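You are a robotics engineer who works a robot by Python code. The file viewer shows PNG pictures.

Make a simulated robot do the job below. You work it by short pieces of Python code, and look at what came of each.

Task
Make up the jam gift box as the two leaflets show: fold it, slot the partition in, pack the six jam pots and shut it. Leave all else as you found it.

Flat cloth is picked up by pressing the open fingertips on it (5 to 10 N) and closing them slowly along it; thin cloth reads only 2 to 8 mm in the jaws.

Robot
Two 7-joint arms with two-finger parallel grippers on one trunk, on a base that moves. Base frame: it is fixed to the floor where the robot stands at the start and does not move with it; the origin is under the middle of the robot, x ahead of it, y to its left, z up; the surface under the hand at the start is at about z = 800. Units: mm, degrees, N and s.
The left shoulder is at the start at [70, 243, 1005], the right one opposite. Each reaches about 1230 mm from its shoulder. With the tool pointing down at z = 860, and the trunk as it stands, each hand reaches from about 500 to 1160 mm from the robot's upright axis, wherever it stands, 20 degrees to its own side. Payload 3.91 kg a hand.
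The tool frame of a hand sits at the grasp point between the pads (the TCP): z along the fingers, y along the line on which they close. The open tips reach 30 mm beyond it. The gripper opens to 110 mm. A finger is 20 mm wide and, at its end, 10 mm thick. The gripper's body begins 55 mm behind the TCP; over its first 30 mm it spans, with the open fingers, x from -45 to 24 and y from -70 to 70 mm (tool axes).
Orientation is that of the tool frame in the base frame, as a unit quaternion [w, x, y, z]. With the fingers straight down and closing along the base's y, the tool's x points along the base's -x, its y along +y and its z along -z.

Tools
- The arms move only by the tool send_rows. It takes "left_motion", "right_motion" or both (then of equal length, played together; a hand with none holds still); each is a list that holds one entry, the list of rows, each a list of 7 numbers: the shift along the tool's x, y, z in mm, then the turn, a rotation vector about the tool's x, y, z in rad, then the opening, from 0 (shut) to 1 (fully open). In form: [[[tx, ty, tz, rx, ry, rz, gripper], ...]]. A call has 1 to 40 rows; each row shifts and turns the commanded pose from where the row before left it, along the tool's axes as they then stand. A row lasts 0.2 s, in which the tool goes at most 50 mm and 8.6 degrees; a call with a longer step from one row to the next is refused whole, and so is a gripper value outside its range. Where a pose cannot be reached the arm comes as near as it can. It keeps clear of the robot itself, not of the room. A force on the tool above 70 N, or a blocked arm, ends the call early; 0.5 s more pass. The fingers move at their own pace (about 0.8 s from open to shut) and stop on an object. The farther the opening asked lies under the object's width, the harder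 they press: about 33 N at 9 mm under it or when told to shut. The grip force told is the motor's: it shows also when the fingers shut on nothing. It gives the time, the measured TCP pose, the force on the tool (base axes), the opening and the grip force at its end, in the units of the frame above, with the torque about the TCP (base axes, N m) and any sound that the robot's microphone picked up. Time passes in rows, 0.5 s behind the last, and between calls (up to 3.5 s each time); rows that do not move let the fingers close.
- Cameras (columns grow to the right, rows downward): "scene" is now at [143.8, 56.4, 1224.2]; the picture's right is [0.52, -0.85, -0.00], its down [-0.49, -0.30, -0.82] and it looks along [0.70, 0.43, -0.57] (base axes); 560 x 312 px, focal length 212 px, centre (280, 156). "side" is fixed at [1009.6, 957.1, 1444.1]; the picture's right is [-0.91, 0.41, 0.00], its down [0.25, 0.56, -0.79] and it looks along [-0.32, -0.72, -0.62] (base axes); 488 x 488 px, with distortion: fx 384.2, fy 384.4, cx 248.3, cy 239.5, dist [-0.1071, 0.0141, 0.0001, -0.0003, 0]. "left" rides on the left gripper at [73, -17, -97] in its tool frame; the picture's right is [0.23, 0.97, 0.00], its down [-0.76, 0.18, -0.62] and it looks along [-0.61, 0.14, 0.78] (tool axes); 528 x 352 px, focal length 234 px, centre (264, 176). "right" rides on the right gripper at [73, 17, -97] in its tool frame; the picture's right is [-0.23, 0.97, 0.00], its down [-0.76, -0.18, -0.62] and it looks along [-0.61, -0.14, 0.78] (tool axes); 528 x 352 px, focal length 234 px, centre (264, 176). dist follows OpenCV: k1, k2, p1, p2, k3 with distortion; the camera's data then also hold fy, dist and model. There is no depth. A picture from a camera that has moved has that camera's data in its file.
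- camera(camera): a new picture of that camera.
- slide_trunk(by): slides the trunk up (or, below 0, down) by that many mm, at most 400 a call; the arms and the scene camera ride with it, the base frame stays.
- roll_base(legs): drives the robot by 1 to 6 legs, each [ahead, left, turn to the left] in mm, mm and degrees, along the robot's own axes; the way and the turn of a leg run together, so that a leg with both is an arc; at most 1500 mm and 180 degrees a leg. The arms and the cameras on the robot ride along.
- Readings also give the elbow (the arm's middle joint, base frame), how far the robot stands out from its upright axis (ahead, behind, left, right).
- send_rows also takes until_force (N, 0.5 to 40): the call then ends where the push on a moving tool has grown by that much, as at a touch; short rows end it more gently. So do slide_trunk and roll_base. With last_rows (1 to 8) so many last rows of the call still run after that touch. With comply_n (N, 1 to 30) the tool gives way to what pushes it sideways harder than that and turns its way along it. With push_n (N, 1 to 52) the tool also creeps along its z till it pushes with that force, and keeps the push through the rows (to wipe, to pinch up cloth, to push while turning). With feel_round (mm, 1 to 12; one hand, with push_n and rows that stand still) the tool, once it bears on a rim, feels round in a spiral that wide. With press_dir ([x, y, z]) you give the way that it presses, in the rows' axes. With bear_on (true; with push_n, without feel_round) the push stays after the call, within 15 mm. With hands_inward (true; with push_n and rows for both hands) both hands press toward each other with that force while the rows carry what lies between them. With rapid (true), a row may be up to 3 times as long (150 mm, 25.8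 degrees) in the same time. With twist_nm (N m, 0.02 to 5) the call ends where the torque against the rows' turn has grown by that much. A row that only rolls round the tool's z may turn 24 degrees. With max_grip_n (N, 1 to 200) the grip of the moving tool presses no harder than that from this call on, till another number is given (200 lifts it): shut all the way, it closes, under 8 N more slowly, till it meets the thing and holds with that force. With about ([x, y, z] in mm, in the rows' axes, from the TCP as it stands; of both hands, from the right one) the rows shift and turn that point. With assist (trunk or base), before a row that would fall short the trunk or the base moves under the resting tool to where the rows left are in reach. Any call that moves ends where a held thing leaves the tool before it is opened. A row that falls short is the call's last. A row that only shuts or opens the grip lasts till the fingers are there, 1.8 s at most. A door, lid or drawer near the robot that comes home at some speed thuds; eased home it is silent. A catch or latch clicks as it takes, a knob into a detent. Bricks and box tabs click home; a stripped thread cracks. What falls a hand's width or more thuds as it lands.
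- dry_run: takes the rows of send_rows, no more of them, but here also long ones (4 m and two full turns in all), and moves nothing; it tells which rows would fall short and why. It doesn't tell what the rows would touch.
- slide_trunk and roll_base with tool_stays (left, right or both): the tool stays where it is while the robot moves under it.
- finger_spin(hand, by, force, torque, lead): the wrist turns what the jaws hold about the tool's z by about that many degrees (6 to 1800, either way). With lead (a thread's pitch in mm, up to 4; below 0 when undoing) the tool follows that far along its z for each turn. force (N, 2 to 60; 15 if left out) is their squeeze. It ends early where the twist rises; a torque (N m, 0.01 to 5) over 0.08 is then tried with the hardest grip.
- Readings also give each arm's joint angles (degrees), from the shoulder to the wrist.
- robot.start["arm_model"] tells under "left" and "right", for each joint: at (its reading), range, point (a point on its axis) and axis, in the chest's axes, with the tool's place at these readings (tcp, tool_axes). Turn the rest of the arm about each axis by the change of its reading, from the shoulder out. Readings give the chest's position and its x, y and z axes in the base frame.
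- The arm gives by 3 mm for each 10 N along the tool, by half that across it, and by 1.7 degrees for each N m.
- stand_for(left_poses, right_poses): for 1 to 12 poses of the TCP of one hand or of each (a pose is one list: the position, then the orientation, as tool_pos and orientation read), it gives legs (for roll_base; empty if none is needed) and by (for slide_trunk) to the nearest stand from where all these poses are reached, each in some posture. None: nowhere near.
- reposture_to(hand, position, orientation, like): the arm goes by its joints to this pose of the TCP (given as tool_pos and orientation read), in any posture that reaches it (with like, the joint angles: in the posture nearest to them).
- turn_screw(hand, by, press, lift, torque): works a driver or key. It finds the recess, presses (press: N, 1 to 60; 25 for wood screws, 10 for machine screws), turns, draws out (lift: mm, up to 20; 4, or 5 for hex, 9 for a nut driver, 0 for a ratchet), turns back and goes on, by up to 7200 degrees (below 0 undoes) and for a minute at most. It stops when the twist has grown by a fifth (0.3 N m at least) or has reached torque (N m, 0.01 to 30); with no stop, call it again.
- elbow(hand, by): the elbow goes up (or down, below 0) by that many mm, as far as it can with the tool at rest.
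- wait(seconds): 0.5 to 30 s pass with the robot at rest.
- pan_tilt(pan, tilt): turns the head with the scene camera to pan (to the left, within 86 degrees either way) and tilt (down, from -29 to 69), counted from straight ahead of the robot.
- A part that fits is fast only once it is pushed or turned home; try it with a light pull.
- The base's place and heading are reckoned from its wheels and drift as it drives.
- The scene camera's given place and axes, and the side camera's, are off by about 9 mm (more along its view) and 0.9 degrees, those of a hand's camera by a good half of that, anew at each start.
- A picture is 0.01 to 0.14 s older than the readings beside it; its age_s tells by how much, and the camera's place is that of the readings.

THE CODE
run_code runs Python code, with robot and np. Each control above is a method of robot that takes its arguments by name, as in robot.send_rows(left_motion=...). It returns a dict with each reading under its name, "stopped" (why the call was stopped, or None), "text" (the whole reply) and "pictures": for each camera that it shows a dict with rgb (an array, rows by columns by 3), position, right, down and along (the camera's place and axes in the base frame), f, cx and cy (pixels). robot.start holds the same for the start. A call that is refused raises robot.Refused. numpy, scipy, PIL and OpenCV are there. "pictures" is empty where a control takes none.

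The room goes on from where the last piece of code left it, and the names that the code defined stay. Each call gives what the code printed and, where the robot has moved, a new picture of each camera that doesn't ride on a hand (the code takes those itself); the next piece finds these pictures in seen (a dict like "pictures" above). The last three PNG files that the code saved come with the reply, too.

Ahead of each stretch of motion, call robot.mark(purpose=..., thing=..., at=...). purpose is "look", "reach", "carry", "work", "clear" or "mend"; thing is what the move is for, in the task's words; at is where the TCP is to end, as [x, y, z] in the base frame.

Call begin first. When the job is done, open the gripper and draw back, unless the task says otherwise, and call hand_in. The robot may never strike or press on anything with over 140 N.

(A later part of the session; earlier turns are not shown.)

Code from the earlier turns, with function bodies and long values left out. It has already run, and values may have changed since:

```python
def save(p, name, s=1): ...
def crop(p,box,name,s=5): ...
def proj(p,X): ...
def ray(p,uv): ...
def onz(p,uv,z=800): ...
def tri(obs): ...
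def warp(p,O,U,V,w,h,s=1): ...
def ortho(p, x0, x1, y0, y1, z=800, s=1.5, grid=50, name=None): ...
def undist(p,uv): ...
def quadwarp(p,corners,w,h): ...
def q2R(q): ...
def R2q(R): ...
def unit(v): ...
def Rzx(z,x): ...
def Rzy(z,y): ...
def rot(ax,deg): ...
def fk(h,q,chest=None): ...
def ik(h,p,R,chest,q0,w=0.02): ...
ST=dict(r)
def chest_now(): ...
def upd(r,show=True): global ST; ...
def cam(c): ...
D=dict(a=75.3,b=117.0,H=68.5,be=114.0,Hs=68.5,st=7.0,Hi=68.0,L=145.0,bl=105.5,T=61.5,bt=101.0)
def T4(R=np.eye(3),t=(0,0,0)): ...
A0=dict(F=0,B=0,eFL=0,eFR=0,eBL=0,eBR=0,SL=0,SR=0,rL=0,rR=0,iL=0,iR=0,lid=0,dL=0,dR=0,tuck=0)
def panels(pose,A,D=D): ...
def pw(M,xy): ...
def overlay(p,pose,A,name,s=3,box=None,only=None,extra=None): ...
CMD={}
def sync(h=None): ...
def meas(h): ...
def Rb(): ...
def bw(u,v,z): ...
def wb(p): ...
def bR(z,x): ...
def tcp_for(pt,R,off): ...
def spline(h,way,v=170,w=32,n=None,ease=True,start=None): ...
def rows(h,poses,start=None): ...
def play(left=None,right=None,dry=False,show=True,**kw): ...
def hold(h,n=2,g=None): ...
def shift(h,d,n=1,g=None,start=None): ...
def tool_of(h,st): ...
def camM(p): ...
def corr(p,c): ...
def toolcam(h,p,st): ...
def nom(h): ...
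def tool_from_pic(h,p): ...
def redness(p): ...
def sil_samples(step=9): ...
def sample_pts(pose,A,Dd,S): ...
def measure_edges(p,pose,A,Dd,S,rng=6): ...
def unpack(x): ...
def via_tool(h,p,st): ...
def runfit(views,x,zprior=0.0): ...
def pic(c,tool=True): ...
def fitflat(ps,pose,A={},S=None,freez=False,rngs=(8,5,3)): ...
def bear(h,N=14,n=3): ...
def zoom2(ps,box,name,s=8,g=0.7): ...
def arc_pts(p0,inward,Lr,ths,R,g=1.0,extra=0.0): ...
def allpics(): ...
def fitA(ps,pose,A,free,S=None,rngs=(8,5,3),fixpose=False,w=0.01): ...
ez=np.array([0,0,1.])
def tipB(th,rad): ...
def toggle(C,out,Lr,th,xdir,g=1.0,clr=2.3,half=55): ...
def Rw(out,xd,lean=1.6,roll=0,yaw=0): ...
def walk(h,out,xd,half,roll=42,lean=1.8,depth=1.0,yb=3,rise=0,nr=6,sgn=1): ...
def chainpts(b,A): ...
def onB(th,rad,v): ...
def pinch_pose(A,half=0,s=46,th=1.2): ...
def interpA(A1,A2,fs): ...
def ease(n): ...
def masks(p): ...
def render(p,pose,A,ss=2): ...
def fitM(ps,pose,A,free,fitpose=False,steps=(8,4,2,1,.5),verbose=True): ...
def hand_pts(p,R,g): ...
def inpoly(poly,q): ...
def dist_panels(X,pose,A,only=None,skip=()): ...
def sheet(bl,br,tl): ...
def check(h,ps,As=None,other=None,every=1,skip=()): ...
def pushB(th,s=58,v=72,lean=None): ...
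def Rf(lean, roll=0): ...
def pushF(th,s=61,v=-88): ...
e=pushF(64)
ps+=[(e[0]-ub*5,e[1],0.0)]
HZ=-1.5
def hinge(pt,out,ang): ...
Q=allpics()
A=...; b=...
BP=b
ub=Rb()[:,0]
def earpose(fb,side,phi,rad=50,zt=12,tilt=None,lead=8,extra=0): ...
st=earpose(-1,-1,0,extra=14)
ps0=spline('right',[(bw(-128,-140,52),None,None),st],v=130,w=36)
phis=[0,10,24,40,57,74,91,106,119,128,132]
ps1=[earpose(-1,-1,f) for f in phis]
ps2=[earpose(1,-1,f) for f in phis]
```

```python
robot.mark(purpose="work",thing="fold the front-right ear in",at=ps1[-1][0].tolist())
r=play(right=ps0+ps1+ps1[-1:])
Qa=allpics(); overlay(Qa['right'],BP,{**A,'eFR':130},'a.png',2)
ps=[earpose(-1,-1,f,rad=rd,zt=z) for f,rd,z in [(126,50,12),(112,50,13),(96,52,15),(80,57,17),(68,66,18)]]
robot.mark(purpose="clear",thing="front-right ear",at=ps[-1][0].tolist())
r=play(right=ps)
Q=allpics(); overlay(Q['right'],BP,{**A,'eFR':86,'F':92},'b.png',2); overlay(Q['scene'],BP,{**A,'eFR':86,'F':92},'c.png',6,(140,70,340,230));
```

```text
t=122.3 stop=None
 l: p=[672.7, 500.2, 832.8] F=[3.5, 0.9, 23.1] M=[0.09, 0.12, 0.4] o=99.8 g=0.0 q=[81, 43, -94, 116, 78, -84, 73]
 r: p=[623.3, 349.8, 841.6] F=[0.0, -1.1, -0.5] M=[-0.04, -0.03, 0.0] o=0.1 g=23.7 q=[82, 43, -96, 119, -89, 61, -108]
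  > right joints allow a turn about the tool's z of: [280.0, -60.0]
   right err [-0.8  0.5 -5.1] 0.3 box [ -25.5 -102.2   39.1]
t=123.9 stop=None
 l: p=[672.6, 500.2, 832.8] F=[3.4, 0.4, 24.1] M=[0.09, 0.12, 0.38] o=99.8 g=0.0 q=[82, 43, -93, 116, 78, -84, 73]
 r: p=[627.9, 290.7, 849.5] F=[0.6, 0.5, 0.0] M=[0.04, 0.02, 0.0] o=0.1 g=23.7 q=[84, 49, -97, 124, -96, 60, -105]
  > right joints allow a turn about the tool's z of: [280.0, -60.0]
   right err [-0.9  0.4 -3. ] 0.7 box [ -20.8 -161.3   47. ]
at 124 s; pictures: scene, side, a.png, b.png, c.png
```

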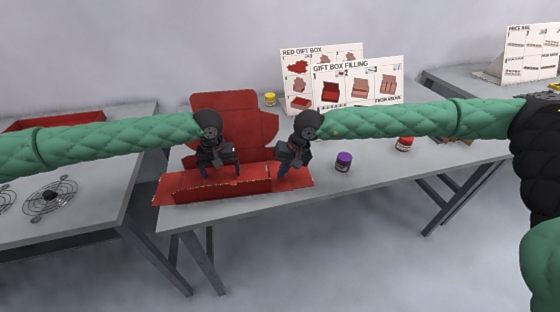

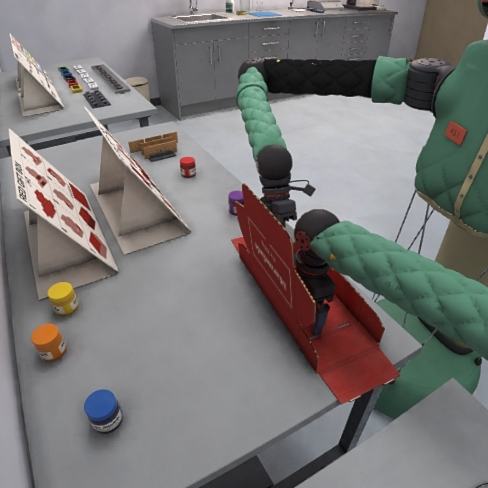

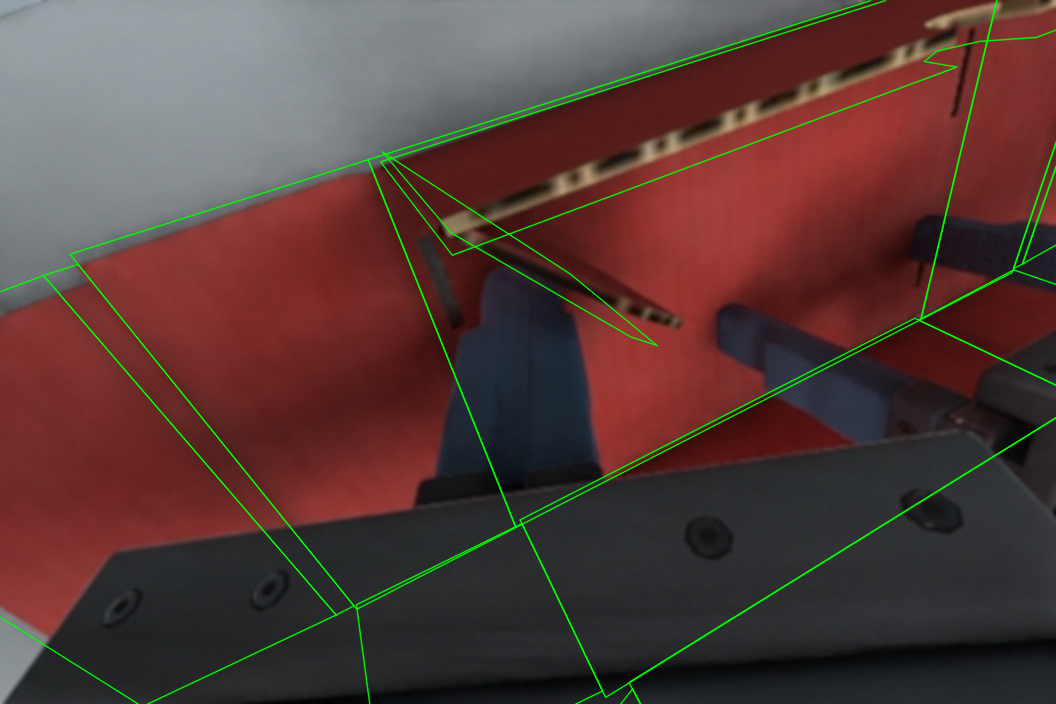

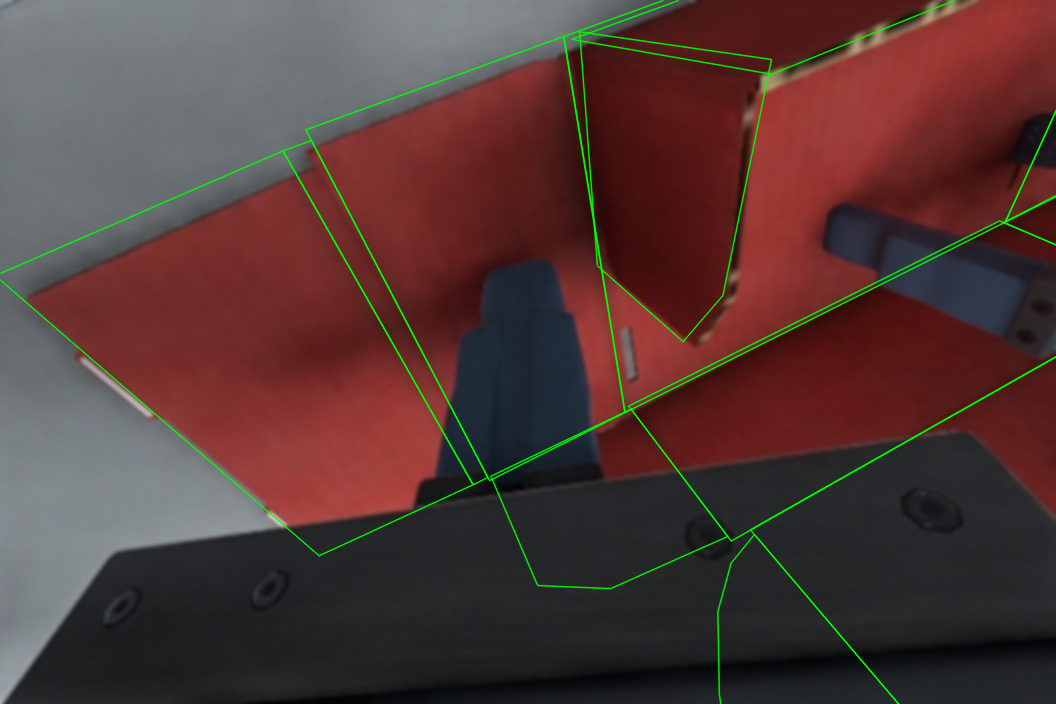

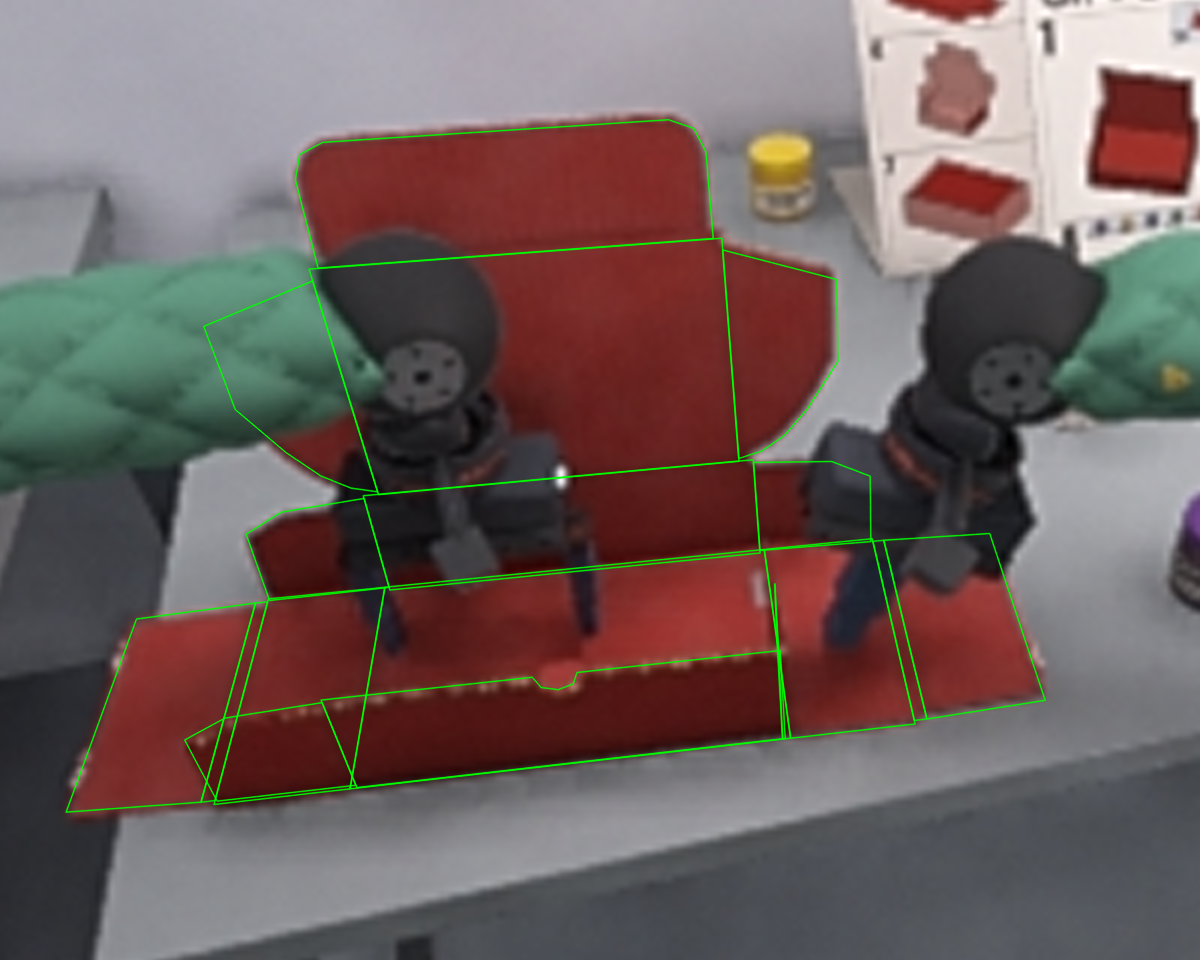

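```python
sync('right')
b,A=fitM([Q['side'],Q['scene'],Q['right'],Q['left']],BP,{**A,'eFR':90,'F':93},['F','eFR','B','lid'],fitpose=True,steps=(2,1))
BP=b; ub=Rb()[:,0]; vb=Rb()[:,1]
st=earpose(1,-1,0,extra=13); R45=st[1]
def tipat(u,v,z,R,off=(0,0,30)): return tcp_for(bw(u,v,z),R,off)
ps0=spline('right',[(tipat(25,-198,22,Rf(0,-36)),Rf(0,-36),None),(tipat(72,-208,20,R45),R45,None),(tipat(104,-198,19,R45),None,None),st],v=130,w=36)
phis=[0,10,24,40,57,74,91,106,119,127,130]
ps1=[earpose(1,-1,f) for f in phis]
check('right',ps0,A,every=2)
robot.mark(purpose="work",thing="fold the back-right ear in",at=ps1[-1][0].tolist())
r=play(right=ps0+ps1+ps1[-1:])
ps=[earpose(1,-1,f,rad=rd,zt=z,tilt=24) for f,rd,z in [(125,50,12),(112,50,13),(96,52,16),(82,57,20),(72,66,24)]]
robot.mark(purpose="clear",thing="back-right ear",at=ps[-1][0].tolist())
r=play(right=ps)
Q=allpics(); overlay(Q['right'],BP,{**A,'eBR':86},'b.png',2); overlay(Q['scene'],BP,{**A,'eBR':86},'c.png',6,(140,70,340,230));
```

```text
fitM [650.84 452.01 802.5    0.76] {'F': 92.0, 'eFR': 86.0, 'B': 83.0, 'lid': 2.0} 555
0 [ -21 -169   47] fing (15, 'SR') body (61, 'eFR') cam (91, 'F') arm (95, 'dR') hands 106 leaf 190 zmin 17 q [84, 50, -97, 122, -94, 59, -108] 
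2 [   6 -203   47] fing (16, 'iR') body (55, 'dR') cam (103, 'iR') arm (111, 'dR') hands 149 leaf 148 zmin 18 q [81, 54, -94, 118, -85, 54, -121] 
4 [  45 -224   44] fing (15, 'iR') body (44, 'dR') cam (99, 'iR') arm (135, 'dR') hands 179 leaf 100 zmin 17 q [77, 55, -90, 112, -74, 51, -135] 
6 [  95 -225   40] fing (16, 'eBR') body (50, 'dR') cam (92, 'iR') arm (143, 'dR') hands 188 leaf 53 zmin 14 q [74, 53, -87, 104, -67, 51, -143] 
8 [ 102 -195   40] fing (12, 'eBR') body (21, 'dR') cam (78, 'dR') arm (113, 'dR') hands 161 leaf 60 zmin 14 q [74, 50, -87, 103, -69, 50, -141] 
9 [  99 -184   40] fing (8, 'eBR') body (11, 'dR') cam (71, 'dR') arm (102, 'dR') hands 151 leaf 67 zmin 14 q [75, 49, -88, 104, -69, 49, -140] 
t=128.3 stop=None
 l: p=[672.6, 499.9, 832.6] F=[3.4, 1.3, 23.7] M=[0.08, 0.15, 0.14] o=100.0 g=0.0 q=[82, 43, -93, 116, 79, -84, 73]
 r: p=[678.1, 349.5, 844.9] F=[0.1, -1.8, 0.1] M=[-0.03, -0.01, 0.0] o=0.1 g=23.9 q=[85, 41, -98, 114, -90, 59, -109]
  > right joints allow a turn about the tool's z of: [280.0, -60.0]
   right err [-0.7  1.7 -1.1] 0.1 box [  25.9 -102.9   42.4]
t=129.7 stop=None
 l: p=[672.6, 499.9, 832.6] F=[3.8, 1.1, 25.6] M=[0.09, 0.12, 0.2] o=100.0 g=0.1 q=[82, 43, -93, 116, 79, -84, 73]
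 r: p=[667.3, 293.7, 857.6] F=[-0.5, -0.3, -0.2] M=[-0.03, 0.0, 0.04] o=0.1 g=23.9 q=[86, 48, -98, 118, -88, 59, -113]
  > right joints allow a turn about the tool's z of: [280.0, -50.0]
   right err [-1.4 -0.2 -0.4] 0.1 box [  14.4 -158.5   55.1]
at 130 s; pictures: scene, side, b.png, c.png
```

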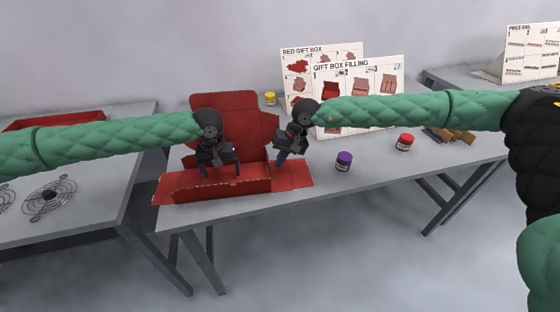

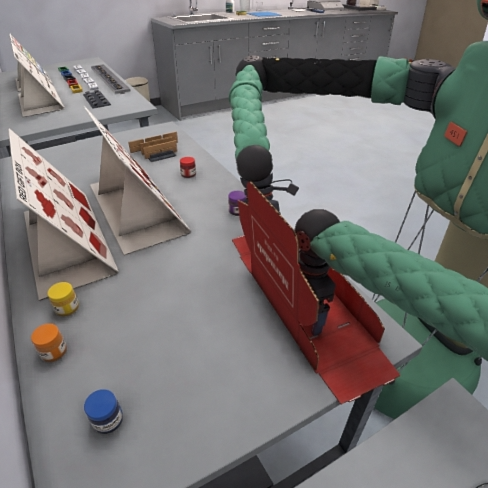

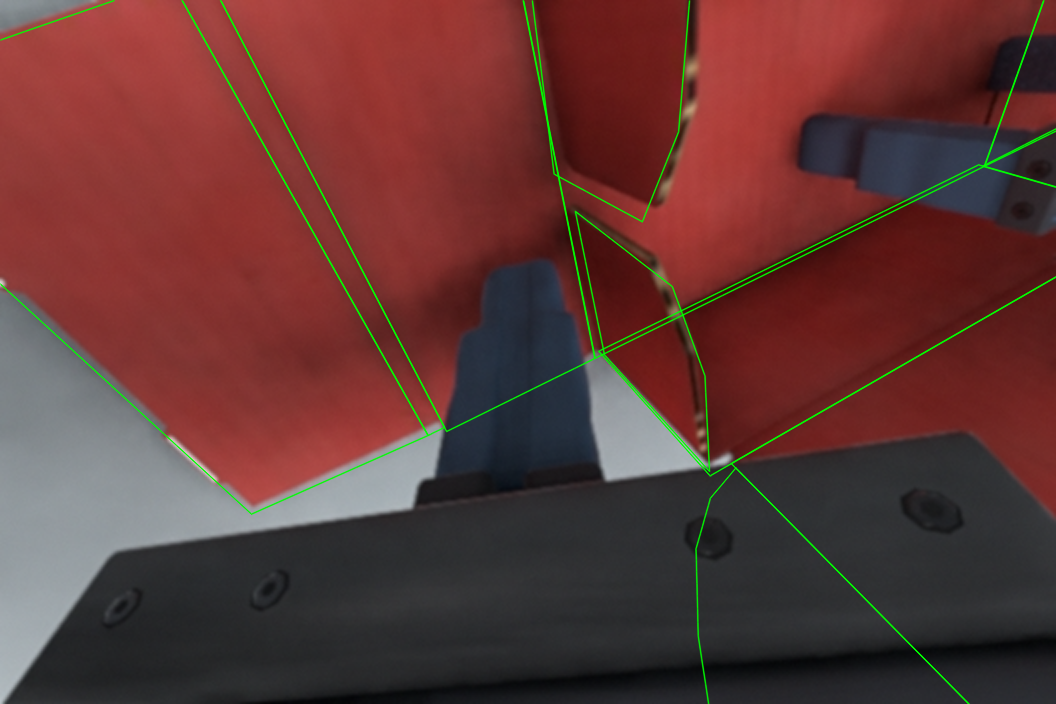

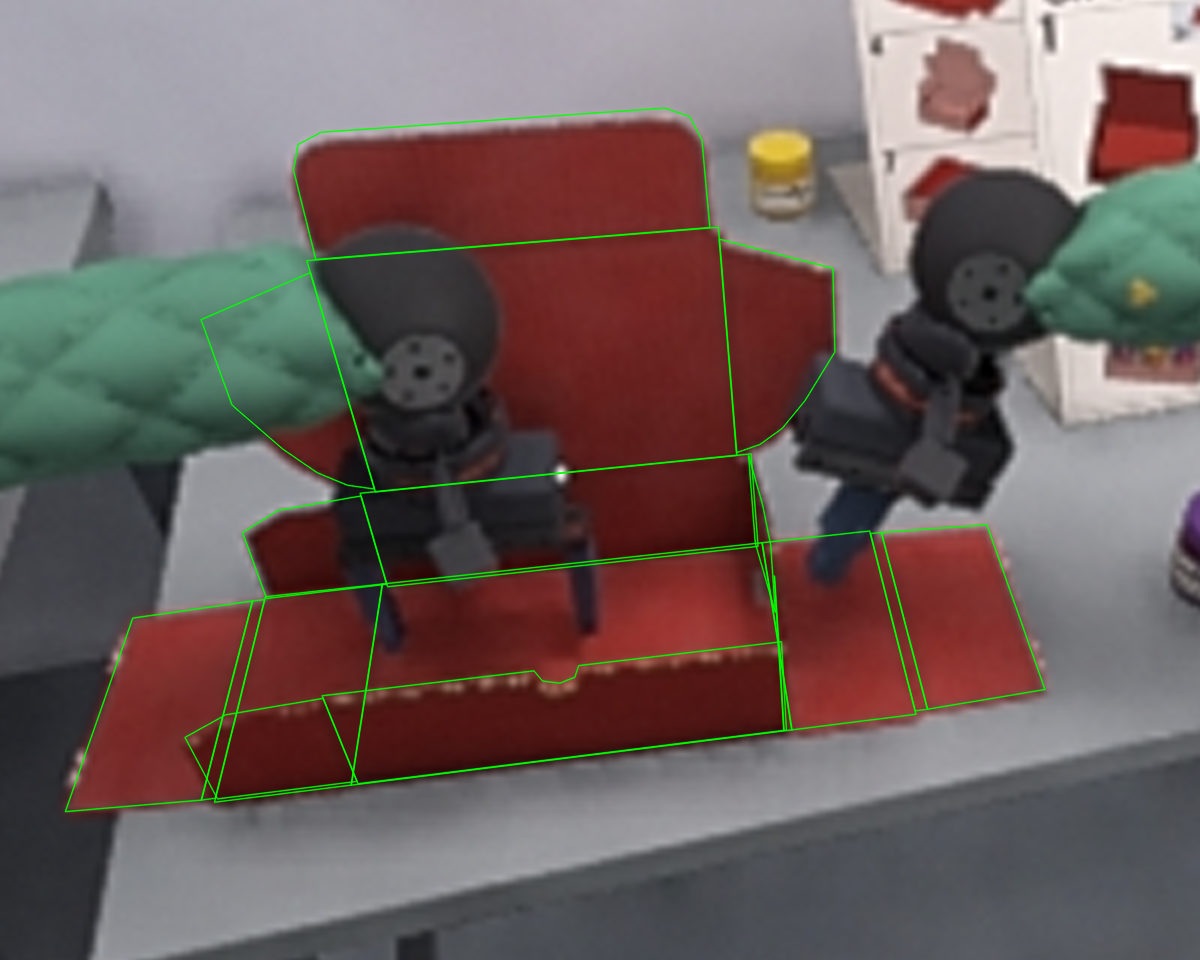

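```python
sync('right'); sync('left'); A.update(eFR=88,eBR=85,B=85,lid=2)
RR=Rf(2); pR=tipat(15,-42,0,RR); gR=96/110
psR=spline('right',[(tipat(10,-140,88,Rf(0,-16)),Rf(0,-16),0.1),(tipat(12,-62,92,Rf(2,-4)),Rf(2,-4),0.6),(tipat(15,-42,50,RR),RR,gR),(pR+[0,0,6],RR,gR)],n=16)
st=earpose(-1,1,0,extra=13); Rs=st[1]
psL=spline('left',[(tipat(20,70,14,Rf(2,3)),Rf(2,3),0.7),(tipat(-5,170,20,Rf(4,12)),Rf(4,12),0.15),(tipat(-62,210,20,Rs),Rs,0.0),(tipat(-102,198,18,Rs),None,None),st],n=16)
check('right',psR,A,other=psL,every=2); check('left',psL,A,other=psR,every=2)
phis=[0,10,24,40,57,74,91,106,119,127,130]
ps1=[earpose(-1,1,f) for f in phis]; ps2=[earpose(1,1,f) for f in phis]
check('left',ps1,[{**A,'eFL':f} for f in phis],other=[(pR,RR,gR)],every=5);check('left',ps2,[{**A,'eFL':88,'eBL':f} for f in phis],other=[(pR,RR,gR)],every=5)
```

```text
0 [  14 -158   63] fing (17, 'eBR') body (21, 'dR') cam (101, 'F') arm (59, 'dR') hands 101 leaf 172 zmin 34 q [87, 47, -98, 117, -88, 60, -113] 
2 [  11 -155  100] fing (19, 'eBR') body (24, 'dR') cam (129, 'dR') arm (77, 'dR') hands 131 leaf 193 zmin 69 q [91, 46, -98, 118, -86, 65, -110] 
4 [  10 -146  118] fing (30, 'eBR') body (27, 'dR') cam (131, 'dR') arm (83, 'tuck') hands 166 leaf 209 zmin 86 q [93, 43, -98, 117, -86, 69, -108] 
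6 [  10 -113  120] fing (26, 'eBR') body (28, 'dR') cam (132, 'dR') arm (59, 'tuck') hands 172 leaf 233 zmin 88 q [95, 38, -99, 116, -88, 73, -103] 
8 [ 11 -73 122] fing (26, 'eBR') body (31, 'lid') cam (134, 'F') arm (49, 'tuck') hands 162 leaf 265 zmin 90 q [96, 32, -100, 114, -89, 76, -99] 
10 [ 12 -50 108] fing (22, 'eBR') body (29, 'lid') cam (122, 'F') arm (44, 'tuck') hands 160 leaf 280 zmin 78 q [96, 28, -102, 112, -90, 78, -97] 
12 [ 14 -42  72] fing (11, 'eBR') body (25, 'lid') cam (88, 'F') arm (35, 'tuck') hands 154 leaf 271 zmin 43 q [95, 26, -104, 111, -92, 78, -96] 
14 [ 14 -42  42] fing (10, 'eFR') body (24, 'lid') cam (58, 'F') arm (29, 'tuck') hands 129 leaf 260 zmin 14 q [93, 26, -105, 110, -95, 76, -96] 
15 [ 14 -42  36] fing (6, 'base') body (23, 'lid') cam (52, 'F') arm (28, 'lid') hands 121 leaf 258 zmin 8 q [92, 26, -105, 110, -95, 76, -96] 
0 [22 53 34] fing (3, 'base') body (15, 'lid') cam (50, 'F') arm (20, 'tuck') hands 101 leaf 349 zmin 5 q [81, 44, -93, 116, 79, -83, 72] 
2 [17 85 45] fing (12, 'SL') body (21, 'lid') cam (59, 'F') arm (28, 'lid') hands 131 leaf 385 zmin 14 q [81, 49, -91, 118, 80, -81, 70] 
4 [  9 127  48] fing (13, 'SL') body (30, 'dL') cam (64, 'eFL') arm (45, 'dL') hands 166 leaf 431 zmin 15 q [80, 55, -90, 120, 81, -77, 66] 
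6 [ -2 166  49] fing (15, 'SL') body (43, 'dL') cam (71, 'eFL') arm (66, 'dL') hands 172 leaf 476 zmin 17 q [79, 60, -90, 122, 83, -74, 62] 
8 [-24 197  49] fing (15, 'iL') body (52, 'eFL') cam (78, 'eFL') arm (105, 'dL') hands 162 leaf 518 zmin 17 q [78, 66, -89, 125, 83, -69, 59] 
10 [-61 219  48] fing (16, 'iL') body (58, 'eFL') cam (102, 'eFL') arm (149, 'eFL') hands 160 leaf 557 zmin 18 q [76, 72, -89, 129, 82, -64, 58] 
12 [-104  210   47] fing (17, 'eFL') body (60, 'eFL') cam (128, 'eFL') arm (151, 'eFL') hands 154 leaf 568 zmin 16 q [75, 75, -90, 135, 79, -63, 62] 
14 [-105  181   45] fing (15, 'eFL') body (50, 'eFL') cam (121, 'eFL') arm (137, 'eFL') hands 129 leaf 543 zmin 14 q [75, 72, -90, 135, 77, -64, 66] 
15 [-103  172   45] fing (14, 'eFL') body (47, 'eFL') cam (118, 'eFL') arm (133, 'eFL') hands 121 leaf 534 zmin 14 q [75, 70, -90, 135, 77, -64, 67] 
0 [-90 172  45] fing (1, 'eFL') body (45, 'eFL') cam (107, 'eFL') arm (129, 'eFL') hands 113 leaf 528 zmin 14 q [77, 70, -91, 134, 78, -64, 67] 
5 [-31 151  44] fing (0, 'eFL') body (48, 'eFL') cam (79, 'F') arm (89, 'dL') hands 80 leaf 487 zmin 14 q [77, 64, -90, 124, 89, -63, 59] 
10 [-24 104  44] fing (0, 'eFL') body (42, 'F') cam (66, 'F') arm (47, 'dL') hands 34 leaf 440 zmin 14 q [77, 58, -89, 120, 96, -66, 58] 
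0 [ 86 184  40] fing (0, 'eBL') body (11, 'dL') cam (77, 'iL') arm (102, 'dL') hands 144 leaf 496 zmin 14 q [63, 61, -73, 104, 114, -59, 30] 
5 [ 30 155  43] fing (0, 'eBL') body (20, 'dL') cam (88, 'F') arm (56, 'dL') hands 96 leaf 481 zmin 14 q [67, 61, -78, 114, 98, -63, 47] 
10 [ 27 105  43] fing (1, 'eBL') body (9, 'dL') cam (61, 'F') arm (17, 'dL') hands 35 leaf 424 zmin 14 q [71, 56, -80, 116, 90, -68, 57]
at 130 s; pictures: none, as the robot has not moved
```

```python
psL=[(psL[0][0]+[0,0,3],psL[0][1],psL[0][2])]+psL[1:]
robot.mark(purpose="reach",thing="base panel (right hand) and front-left ear (left hand)",at=pR.tolist())
r=play(left=psL,right=psR)
robot.mark(purpose="work",thing="hold the box's base panel down",at=pR.tolist())
r=play(right=shift('right',[0,0,-4],1),show=False)
r=bear('right',24,n=4)
Q=allpics()
b,A=fitM([Q['side'],Q['scene'],Q['right'],Q['left']],BP,A,['F','B','lid','eFL','eBL'],fitpose=True,steps=(2,1))
overlay(Q['left'],b,A,'b.png',2); overlay(Q['scene'],b,A,'c.png',6,(140,70,340,230));
```

```text
t=134.0 stop=None
 l: p=[545.9, 624.8, 838.5] F=[0.1, 0.2, -0.5] M=[-0.03, 0.03, -0.01] o=0.1 g=23.8 q=[76, 70, -91, 136, 76, -64, 68]
 r: p=[666.2, 412.9, 835.9] F=[0.0, -0.1, 0.5] M=[-0.02, -0.01, 0.03] o=96.3 g=0.1 q=[93, 26, -106, 111, -95, 76, -95]
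  > left joints allow a turn about the tool's z of: [240.0, -100.0]
  > right joints allow a turn about the tool's z of: [270.0, -70.0]
   left err [ 0.4  1.9 -8.7] 0.5 box [-102.7  174.2   36. ]
   right err [ 0.9  2.7 -2.6] 0.5 box [ 14.8 -39.3  33.4]
t=135.5 stop=None
 l: p=[545.6, 624.8, 838.0] F=[0.3, -0.4, 0.2] M=[0.03, -0.01, 0.02] o=0.1 g=23.6 q=[76, 70, -91, 136, 76, -64, 68]
 r: p=[667.0, 412.3, 832.2] F=[-4.0, -3.3, 24.2] M=[0.1, 0.33, 0.06] o=95.9 g=0.1 q=[93, 26, -106, 110, -95, 75, -96]
  > left_mean force: [-0.03, 0.03, 0.16]
  > right_mean force: [-2.91, -2.17, 18.12]
  > right joints allow a turn about the tool's z of: [270.0, -70.0]
   right err [0. 0. 0.] 0.0 box [ 15.6 -39.9  29.7]
fitM [649.84 453.01 802.5    0.76] {'F': 92.0, 'B': 81.0, 'lid': 8.0, 'eFL': -1.0, 'eBL': 5.0} 361
at 136 s; pictures: scene, side, b.png, c.png
```

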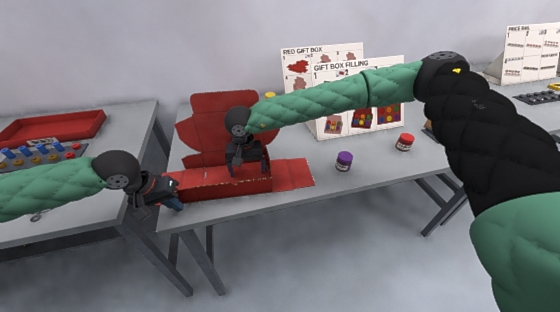

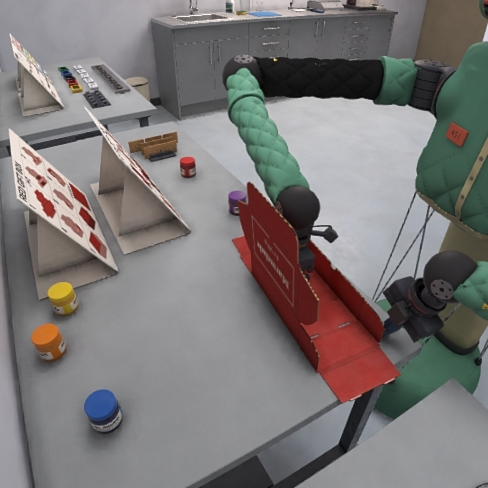

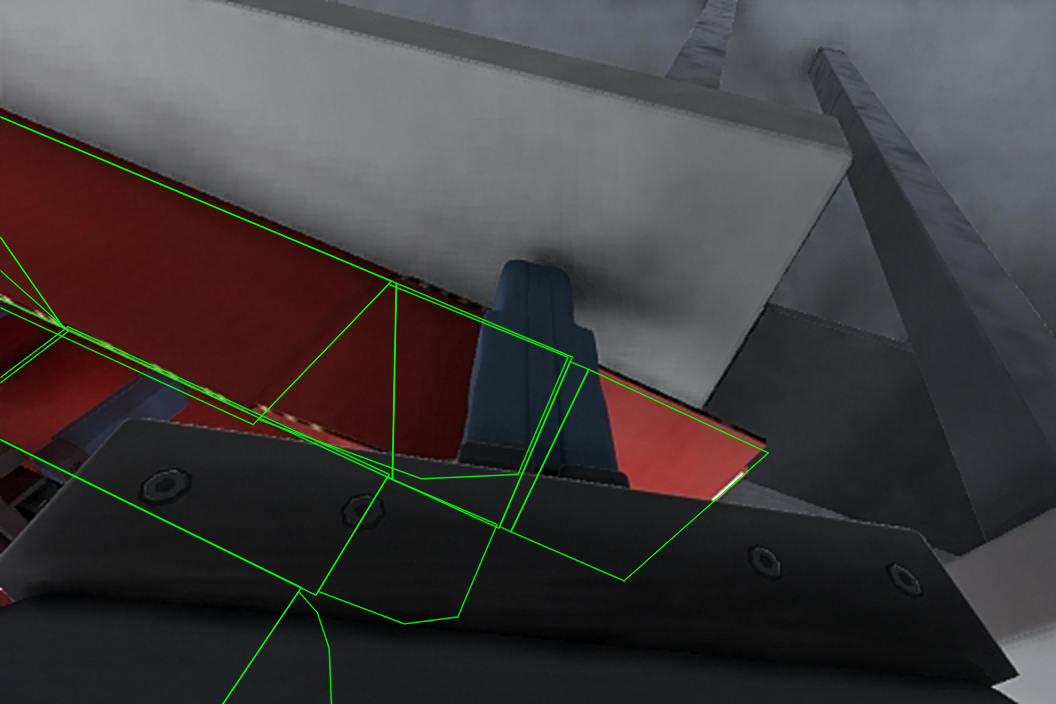

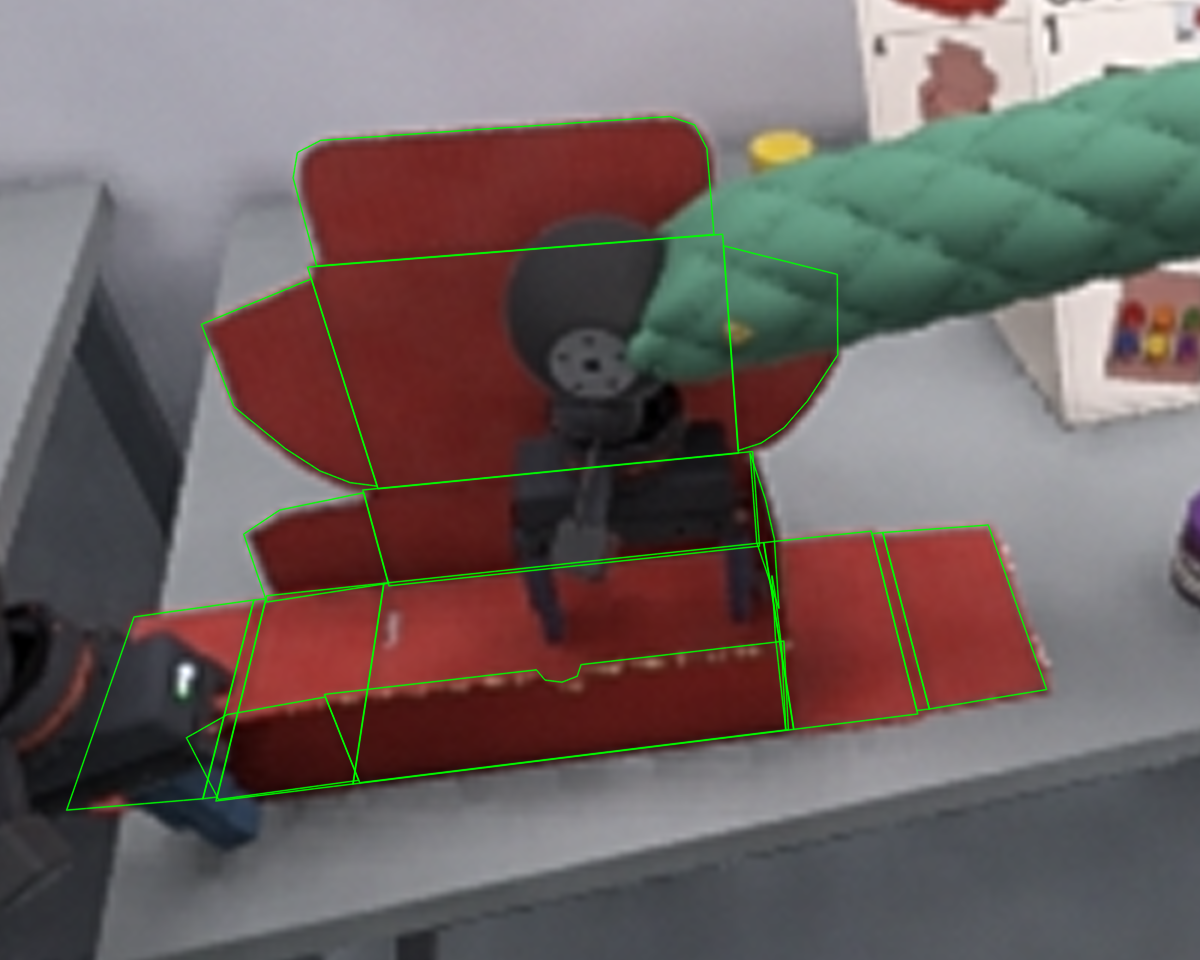

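```python
sync('left'); BP=[650.0,452.5,802.5,0.6]; ub=Rb()[:,0]; vb=Rb()[:,1]
def unbear(h):
    p,R=meas(h); CMD[h]=(p-ez*0.34*max(ST[h+'_ft_force'][2],0),R,CMD[h][2])
phis=[0,10,24,40,57,74,91,106,119,127,130]
ps1=[earpose(-1,1,0,extra=8)]+[earpose(-1,1,f) for f in phis]
robot.mark(purpose="work",thing="fold the front-left ear in",at=ps1[-1][0].tolist())
r=play(left=ps1+ps1[-1:])
ps=[earpose(-1,1,f,rad=rd,zt=z) for f,rd,z in [(126,50,12),(112,50,13),(96,52,15),(80,57,17),(68,66,18)]]
st=earpose(1,1,0,extra=13); R45=st[1]
ps0=spline('left',[(tipat(25,198,22,Rf(0,36)),Rf(0,36),None),(tipat(72,208,20,R45),R45,None),(tipat(104,198,19,R45),None,None),st],v=130,w=36,start=ps[-1])
robot.mark(purpose="reach",thing="back-left ear",at=st[0].tolist())
r=play(left=ps+ps0)
Q=allpics(); overlay(Q['left'],BP,{**A,'eFL':87},'b.png',2); overlay(Q['scene'],BP,{**A,'eFL':87},'c.png',6,(140,70,340,230));
```

```text
t=139.2 stop=None
 l: p=[623.8, 556.6, 845.9] F=[0.6, 1.5, 0.6] M=[-0.05, -0.01, -0.05] o=0.1 g=23.4 q=[77, 58, -88, 121, 95, -67, 59]
 r: p=[667.0, 412.4, 832.3] F=[-2.0, -2.6, 23.2] M=[0.12, 0.22, 0.01] o=95.9 g=0.0 q=[93, 26, -106, 111, -95, 75, -96]
  > left joints allow a turn about the tool's z of: [230.0, -110.0]
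   left err [-1.   0.  -0.8] 0.2 box [-25.1 104.4  43.4]
t=142.7 stop=None
 l: p=[745.9, 636.0, 841.5] F=[0.7, -0.4, 0.1] M=[-0.02, 0.03, -0.01] o=0.1 g=24.1 q=[70, 61, -82, 104, 116, -56, 29]
 r: p=[667.0, 412.4, 832.3] F=[-0.8, -3.2, 22.5] M=[0.18, 0.24, 0.0] o=95.9 g=0.1 q=[93, 26, -106, 111, -95, 75, -96]
  > left joints allow a turn about the tool's z of: [200.0, -150.0]
   left err [-1.1 -1.8 -1.3] 0.3 box [ 97.8 182.5  39. ]
at 143 s; pictures: scene, side, b.png, c.png
```

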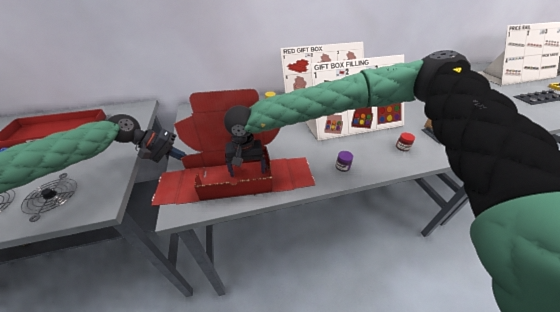

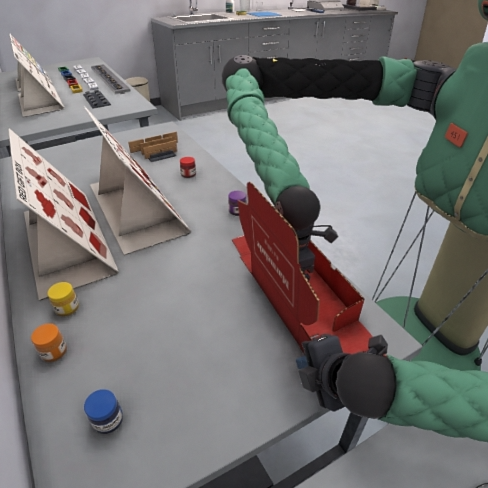

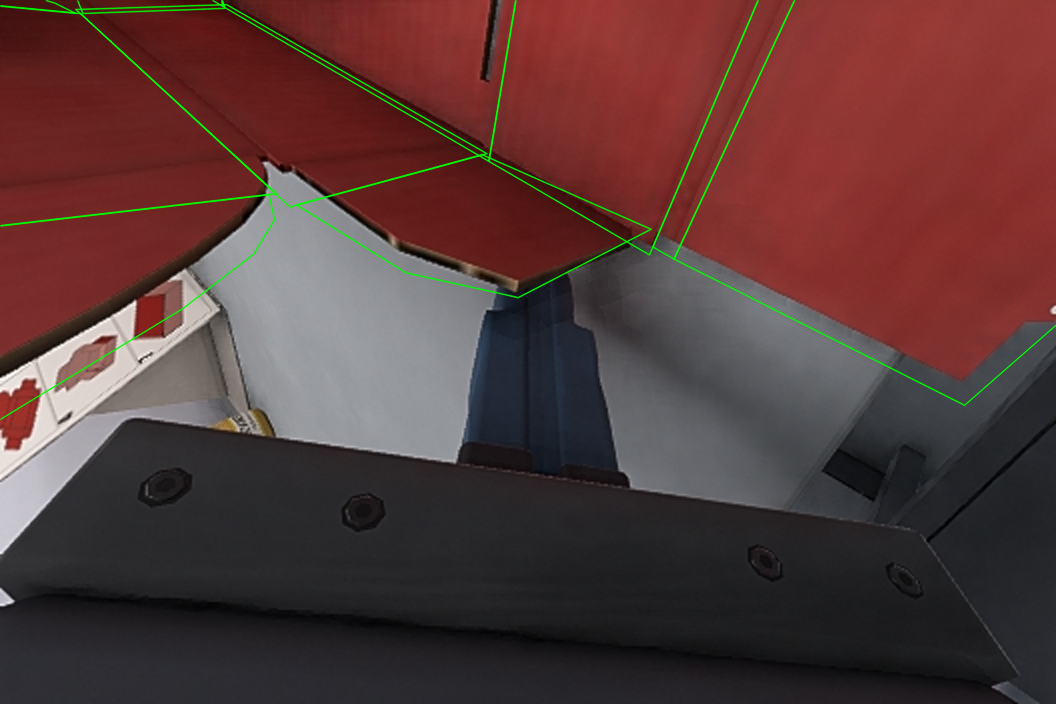

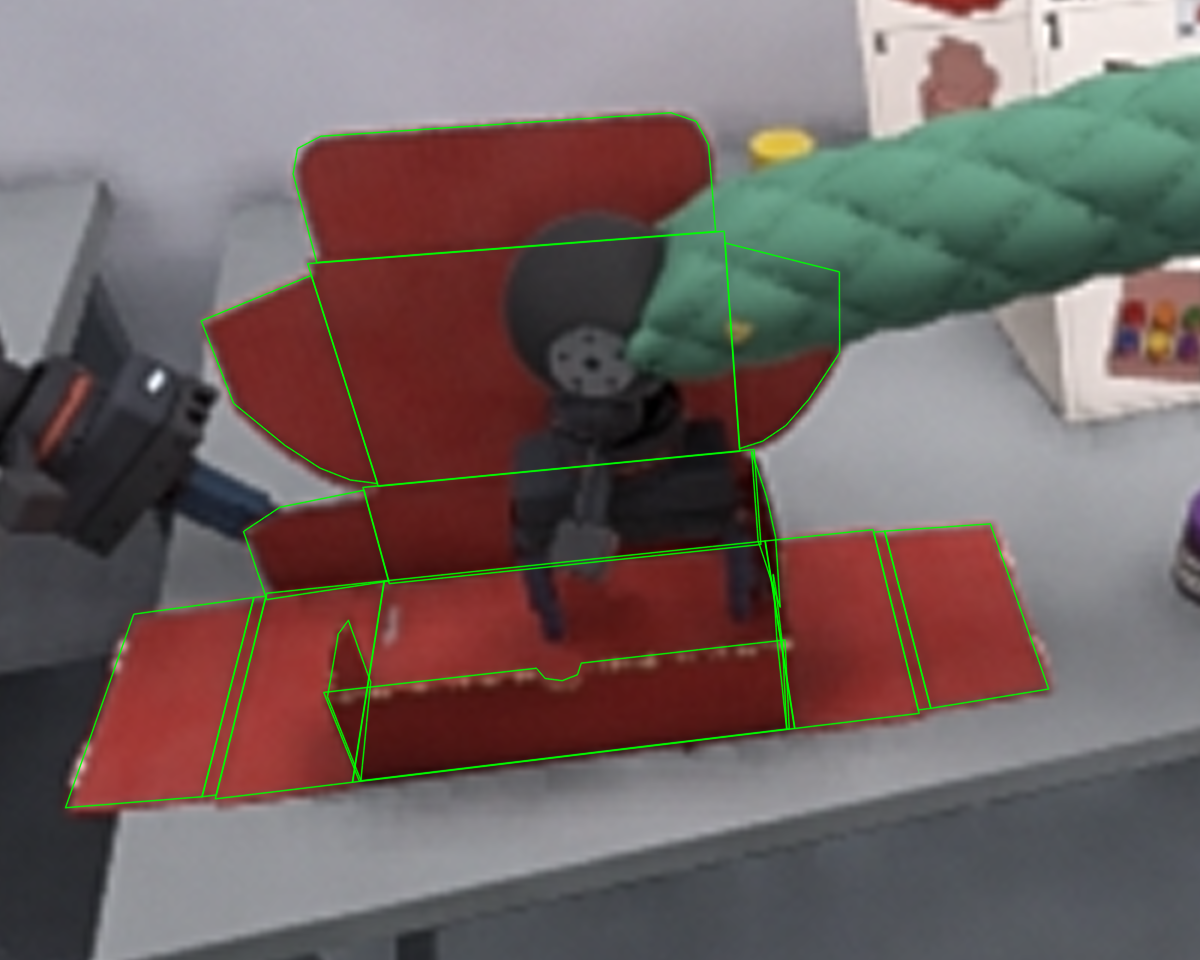

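```python
ps1=[earpose(1,1,0,extra=7)]+[earpose(1,1,f) for f in [0,10,24,40,57,74,91,106,119,128,131]]
robot.mark(purpose="work",thing="fold the back-left ear in",at=ps1[-1][0].tolist())
r=play(left=ps1+ps1[-1:])
ps=[earpose(1,1,f,rad=rd,zt=z,tilt=24) for f,rd,z in [(125,50,12),(112,50,13),(96,52,16),(82,57,20),(72,66,26)]]
robot.mark(purpose="clear",thing="back-left ear",at=ps[-1][0].tolist())
r=play(left=ps)
A.update(eFL=88,eBL=86,B=84,lid=4)
Q=allpics(); overlay(Q['left'],BP,A,'b.png',2); overlay(Q['scene'],BP,A,'c.png',6,(140,70,340,230)); overlay(Q['right'],BP,A,'a.png',2);
```

```text
t=145.6 stop=None
 l: p=[675.0, 556.0, 845.7] F=[0.7, 0.4, 0.0] M=[0.02, 0.01, -0.02] o=0.1 g=24.0 q=[78, 56, -89, 117, 92, -64, 58]
 r: p=[667.1, 412.3, 832.2] F=[-0.9, -3.6, 25.6] M=[0.13, 0.26, 0.01] o=96.0 g=0.0 q=[93, 26, -106, 111, -95, 75, -96]
  > left joints allow a turn about the tool's z of: [230.0, -110.0]
   left err [-0.8 -0.6 -0.3] 0.2 box [ 26.1 103.2  43.2]
t=147.0 stop=None
 l: p=[663.4, 610.3, 859.1] F=[-0.3, 0.9, 0.3] M=[-0.03, 0.02, -0.04] o=0.1 g=24.1 q=[78, 62, -88, 118, 95, -65, 54]
 r: p=[667.1, 412.3, 832.2] F=[-1.2, -2.9, 24.8] M=[0.14, 0.27, 0.08] o=96.0 g=0.1 q=[93, 26, -106, 111, -95, 75, -96]
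  > left joints allow a turn about the tool's z of: [220.0, -120.0]
   left err [-0.7 -0.7 -0.9] 0.3 box [ 15.1 157.7  56.6]
at 147 s; pictures: scene, side, b.png, c.png, a.png
```

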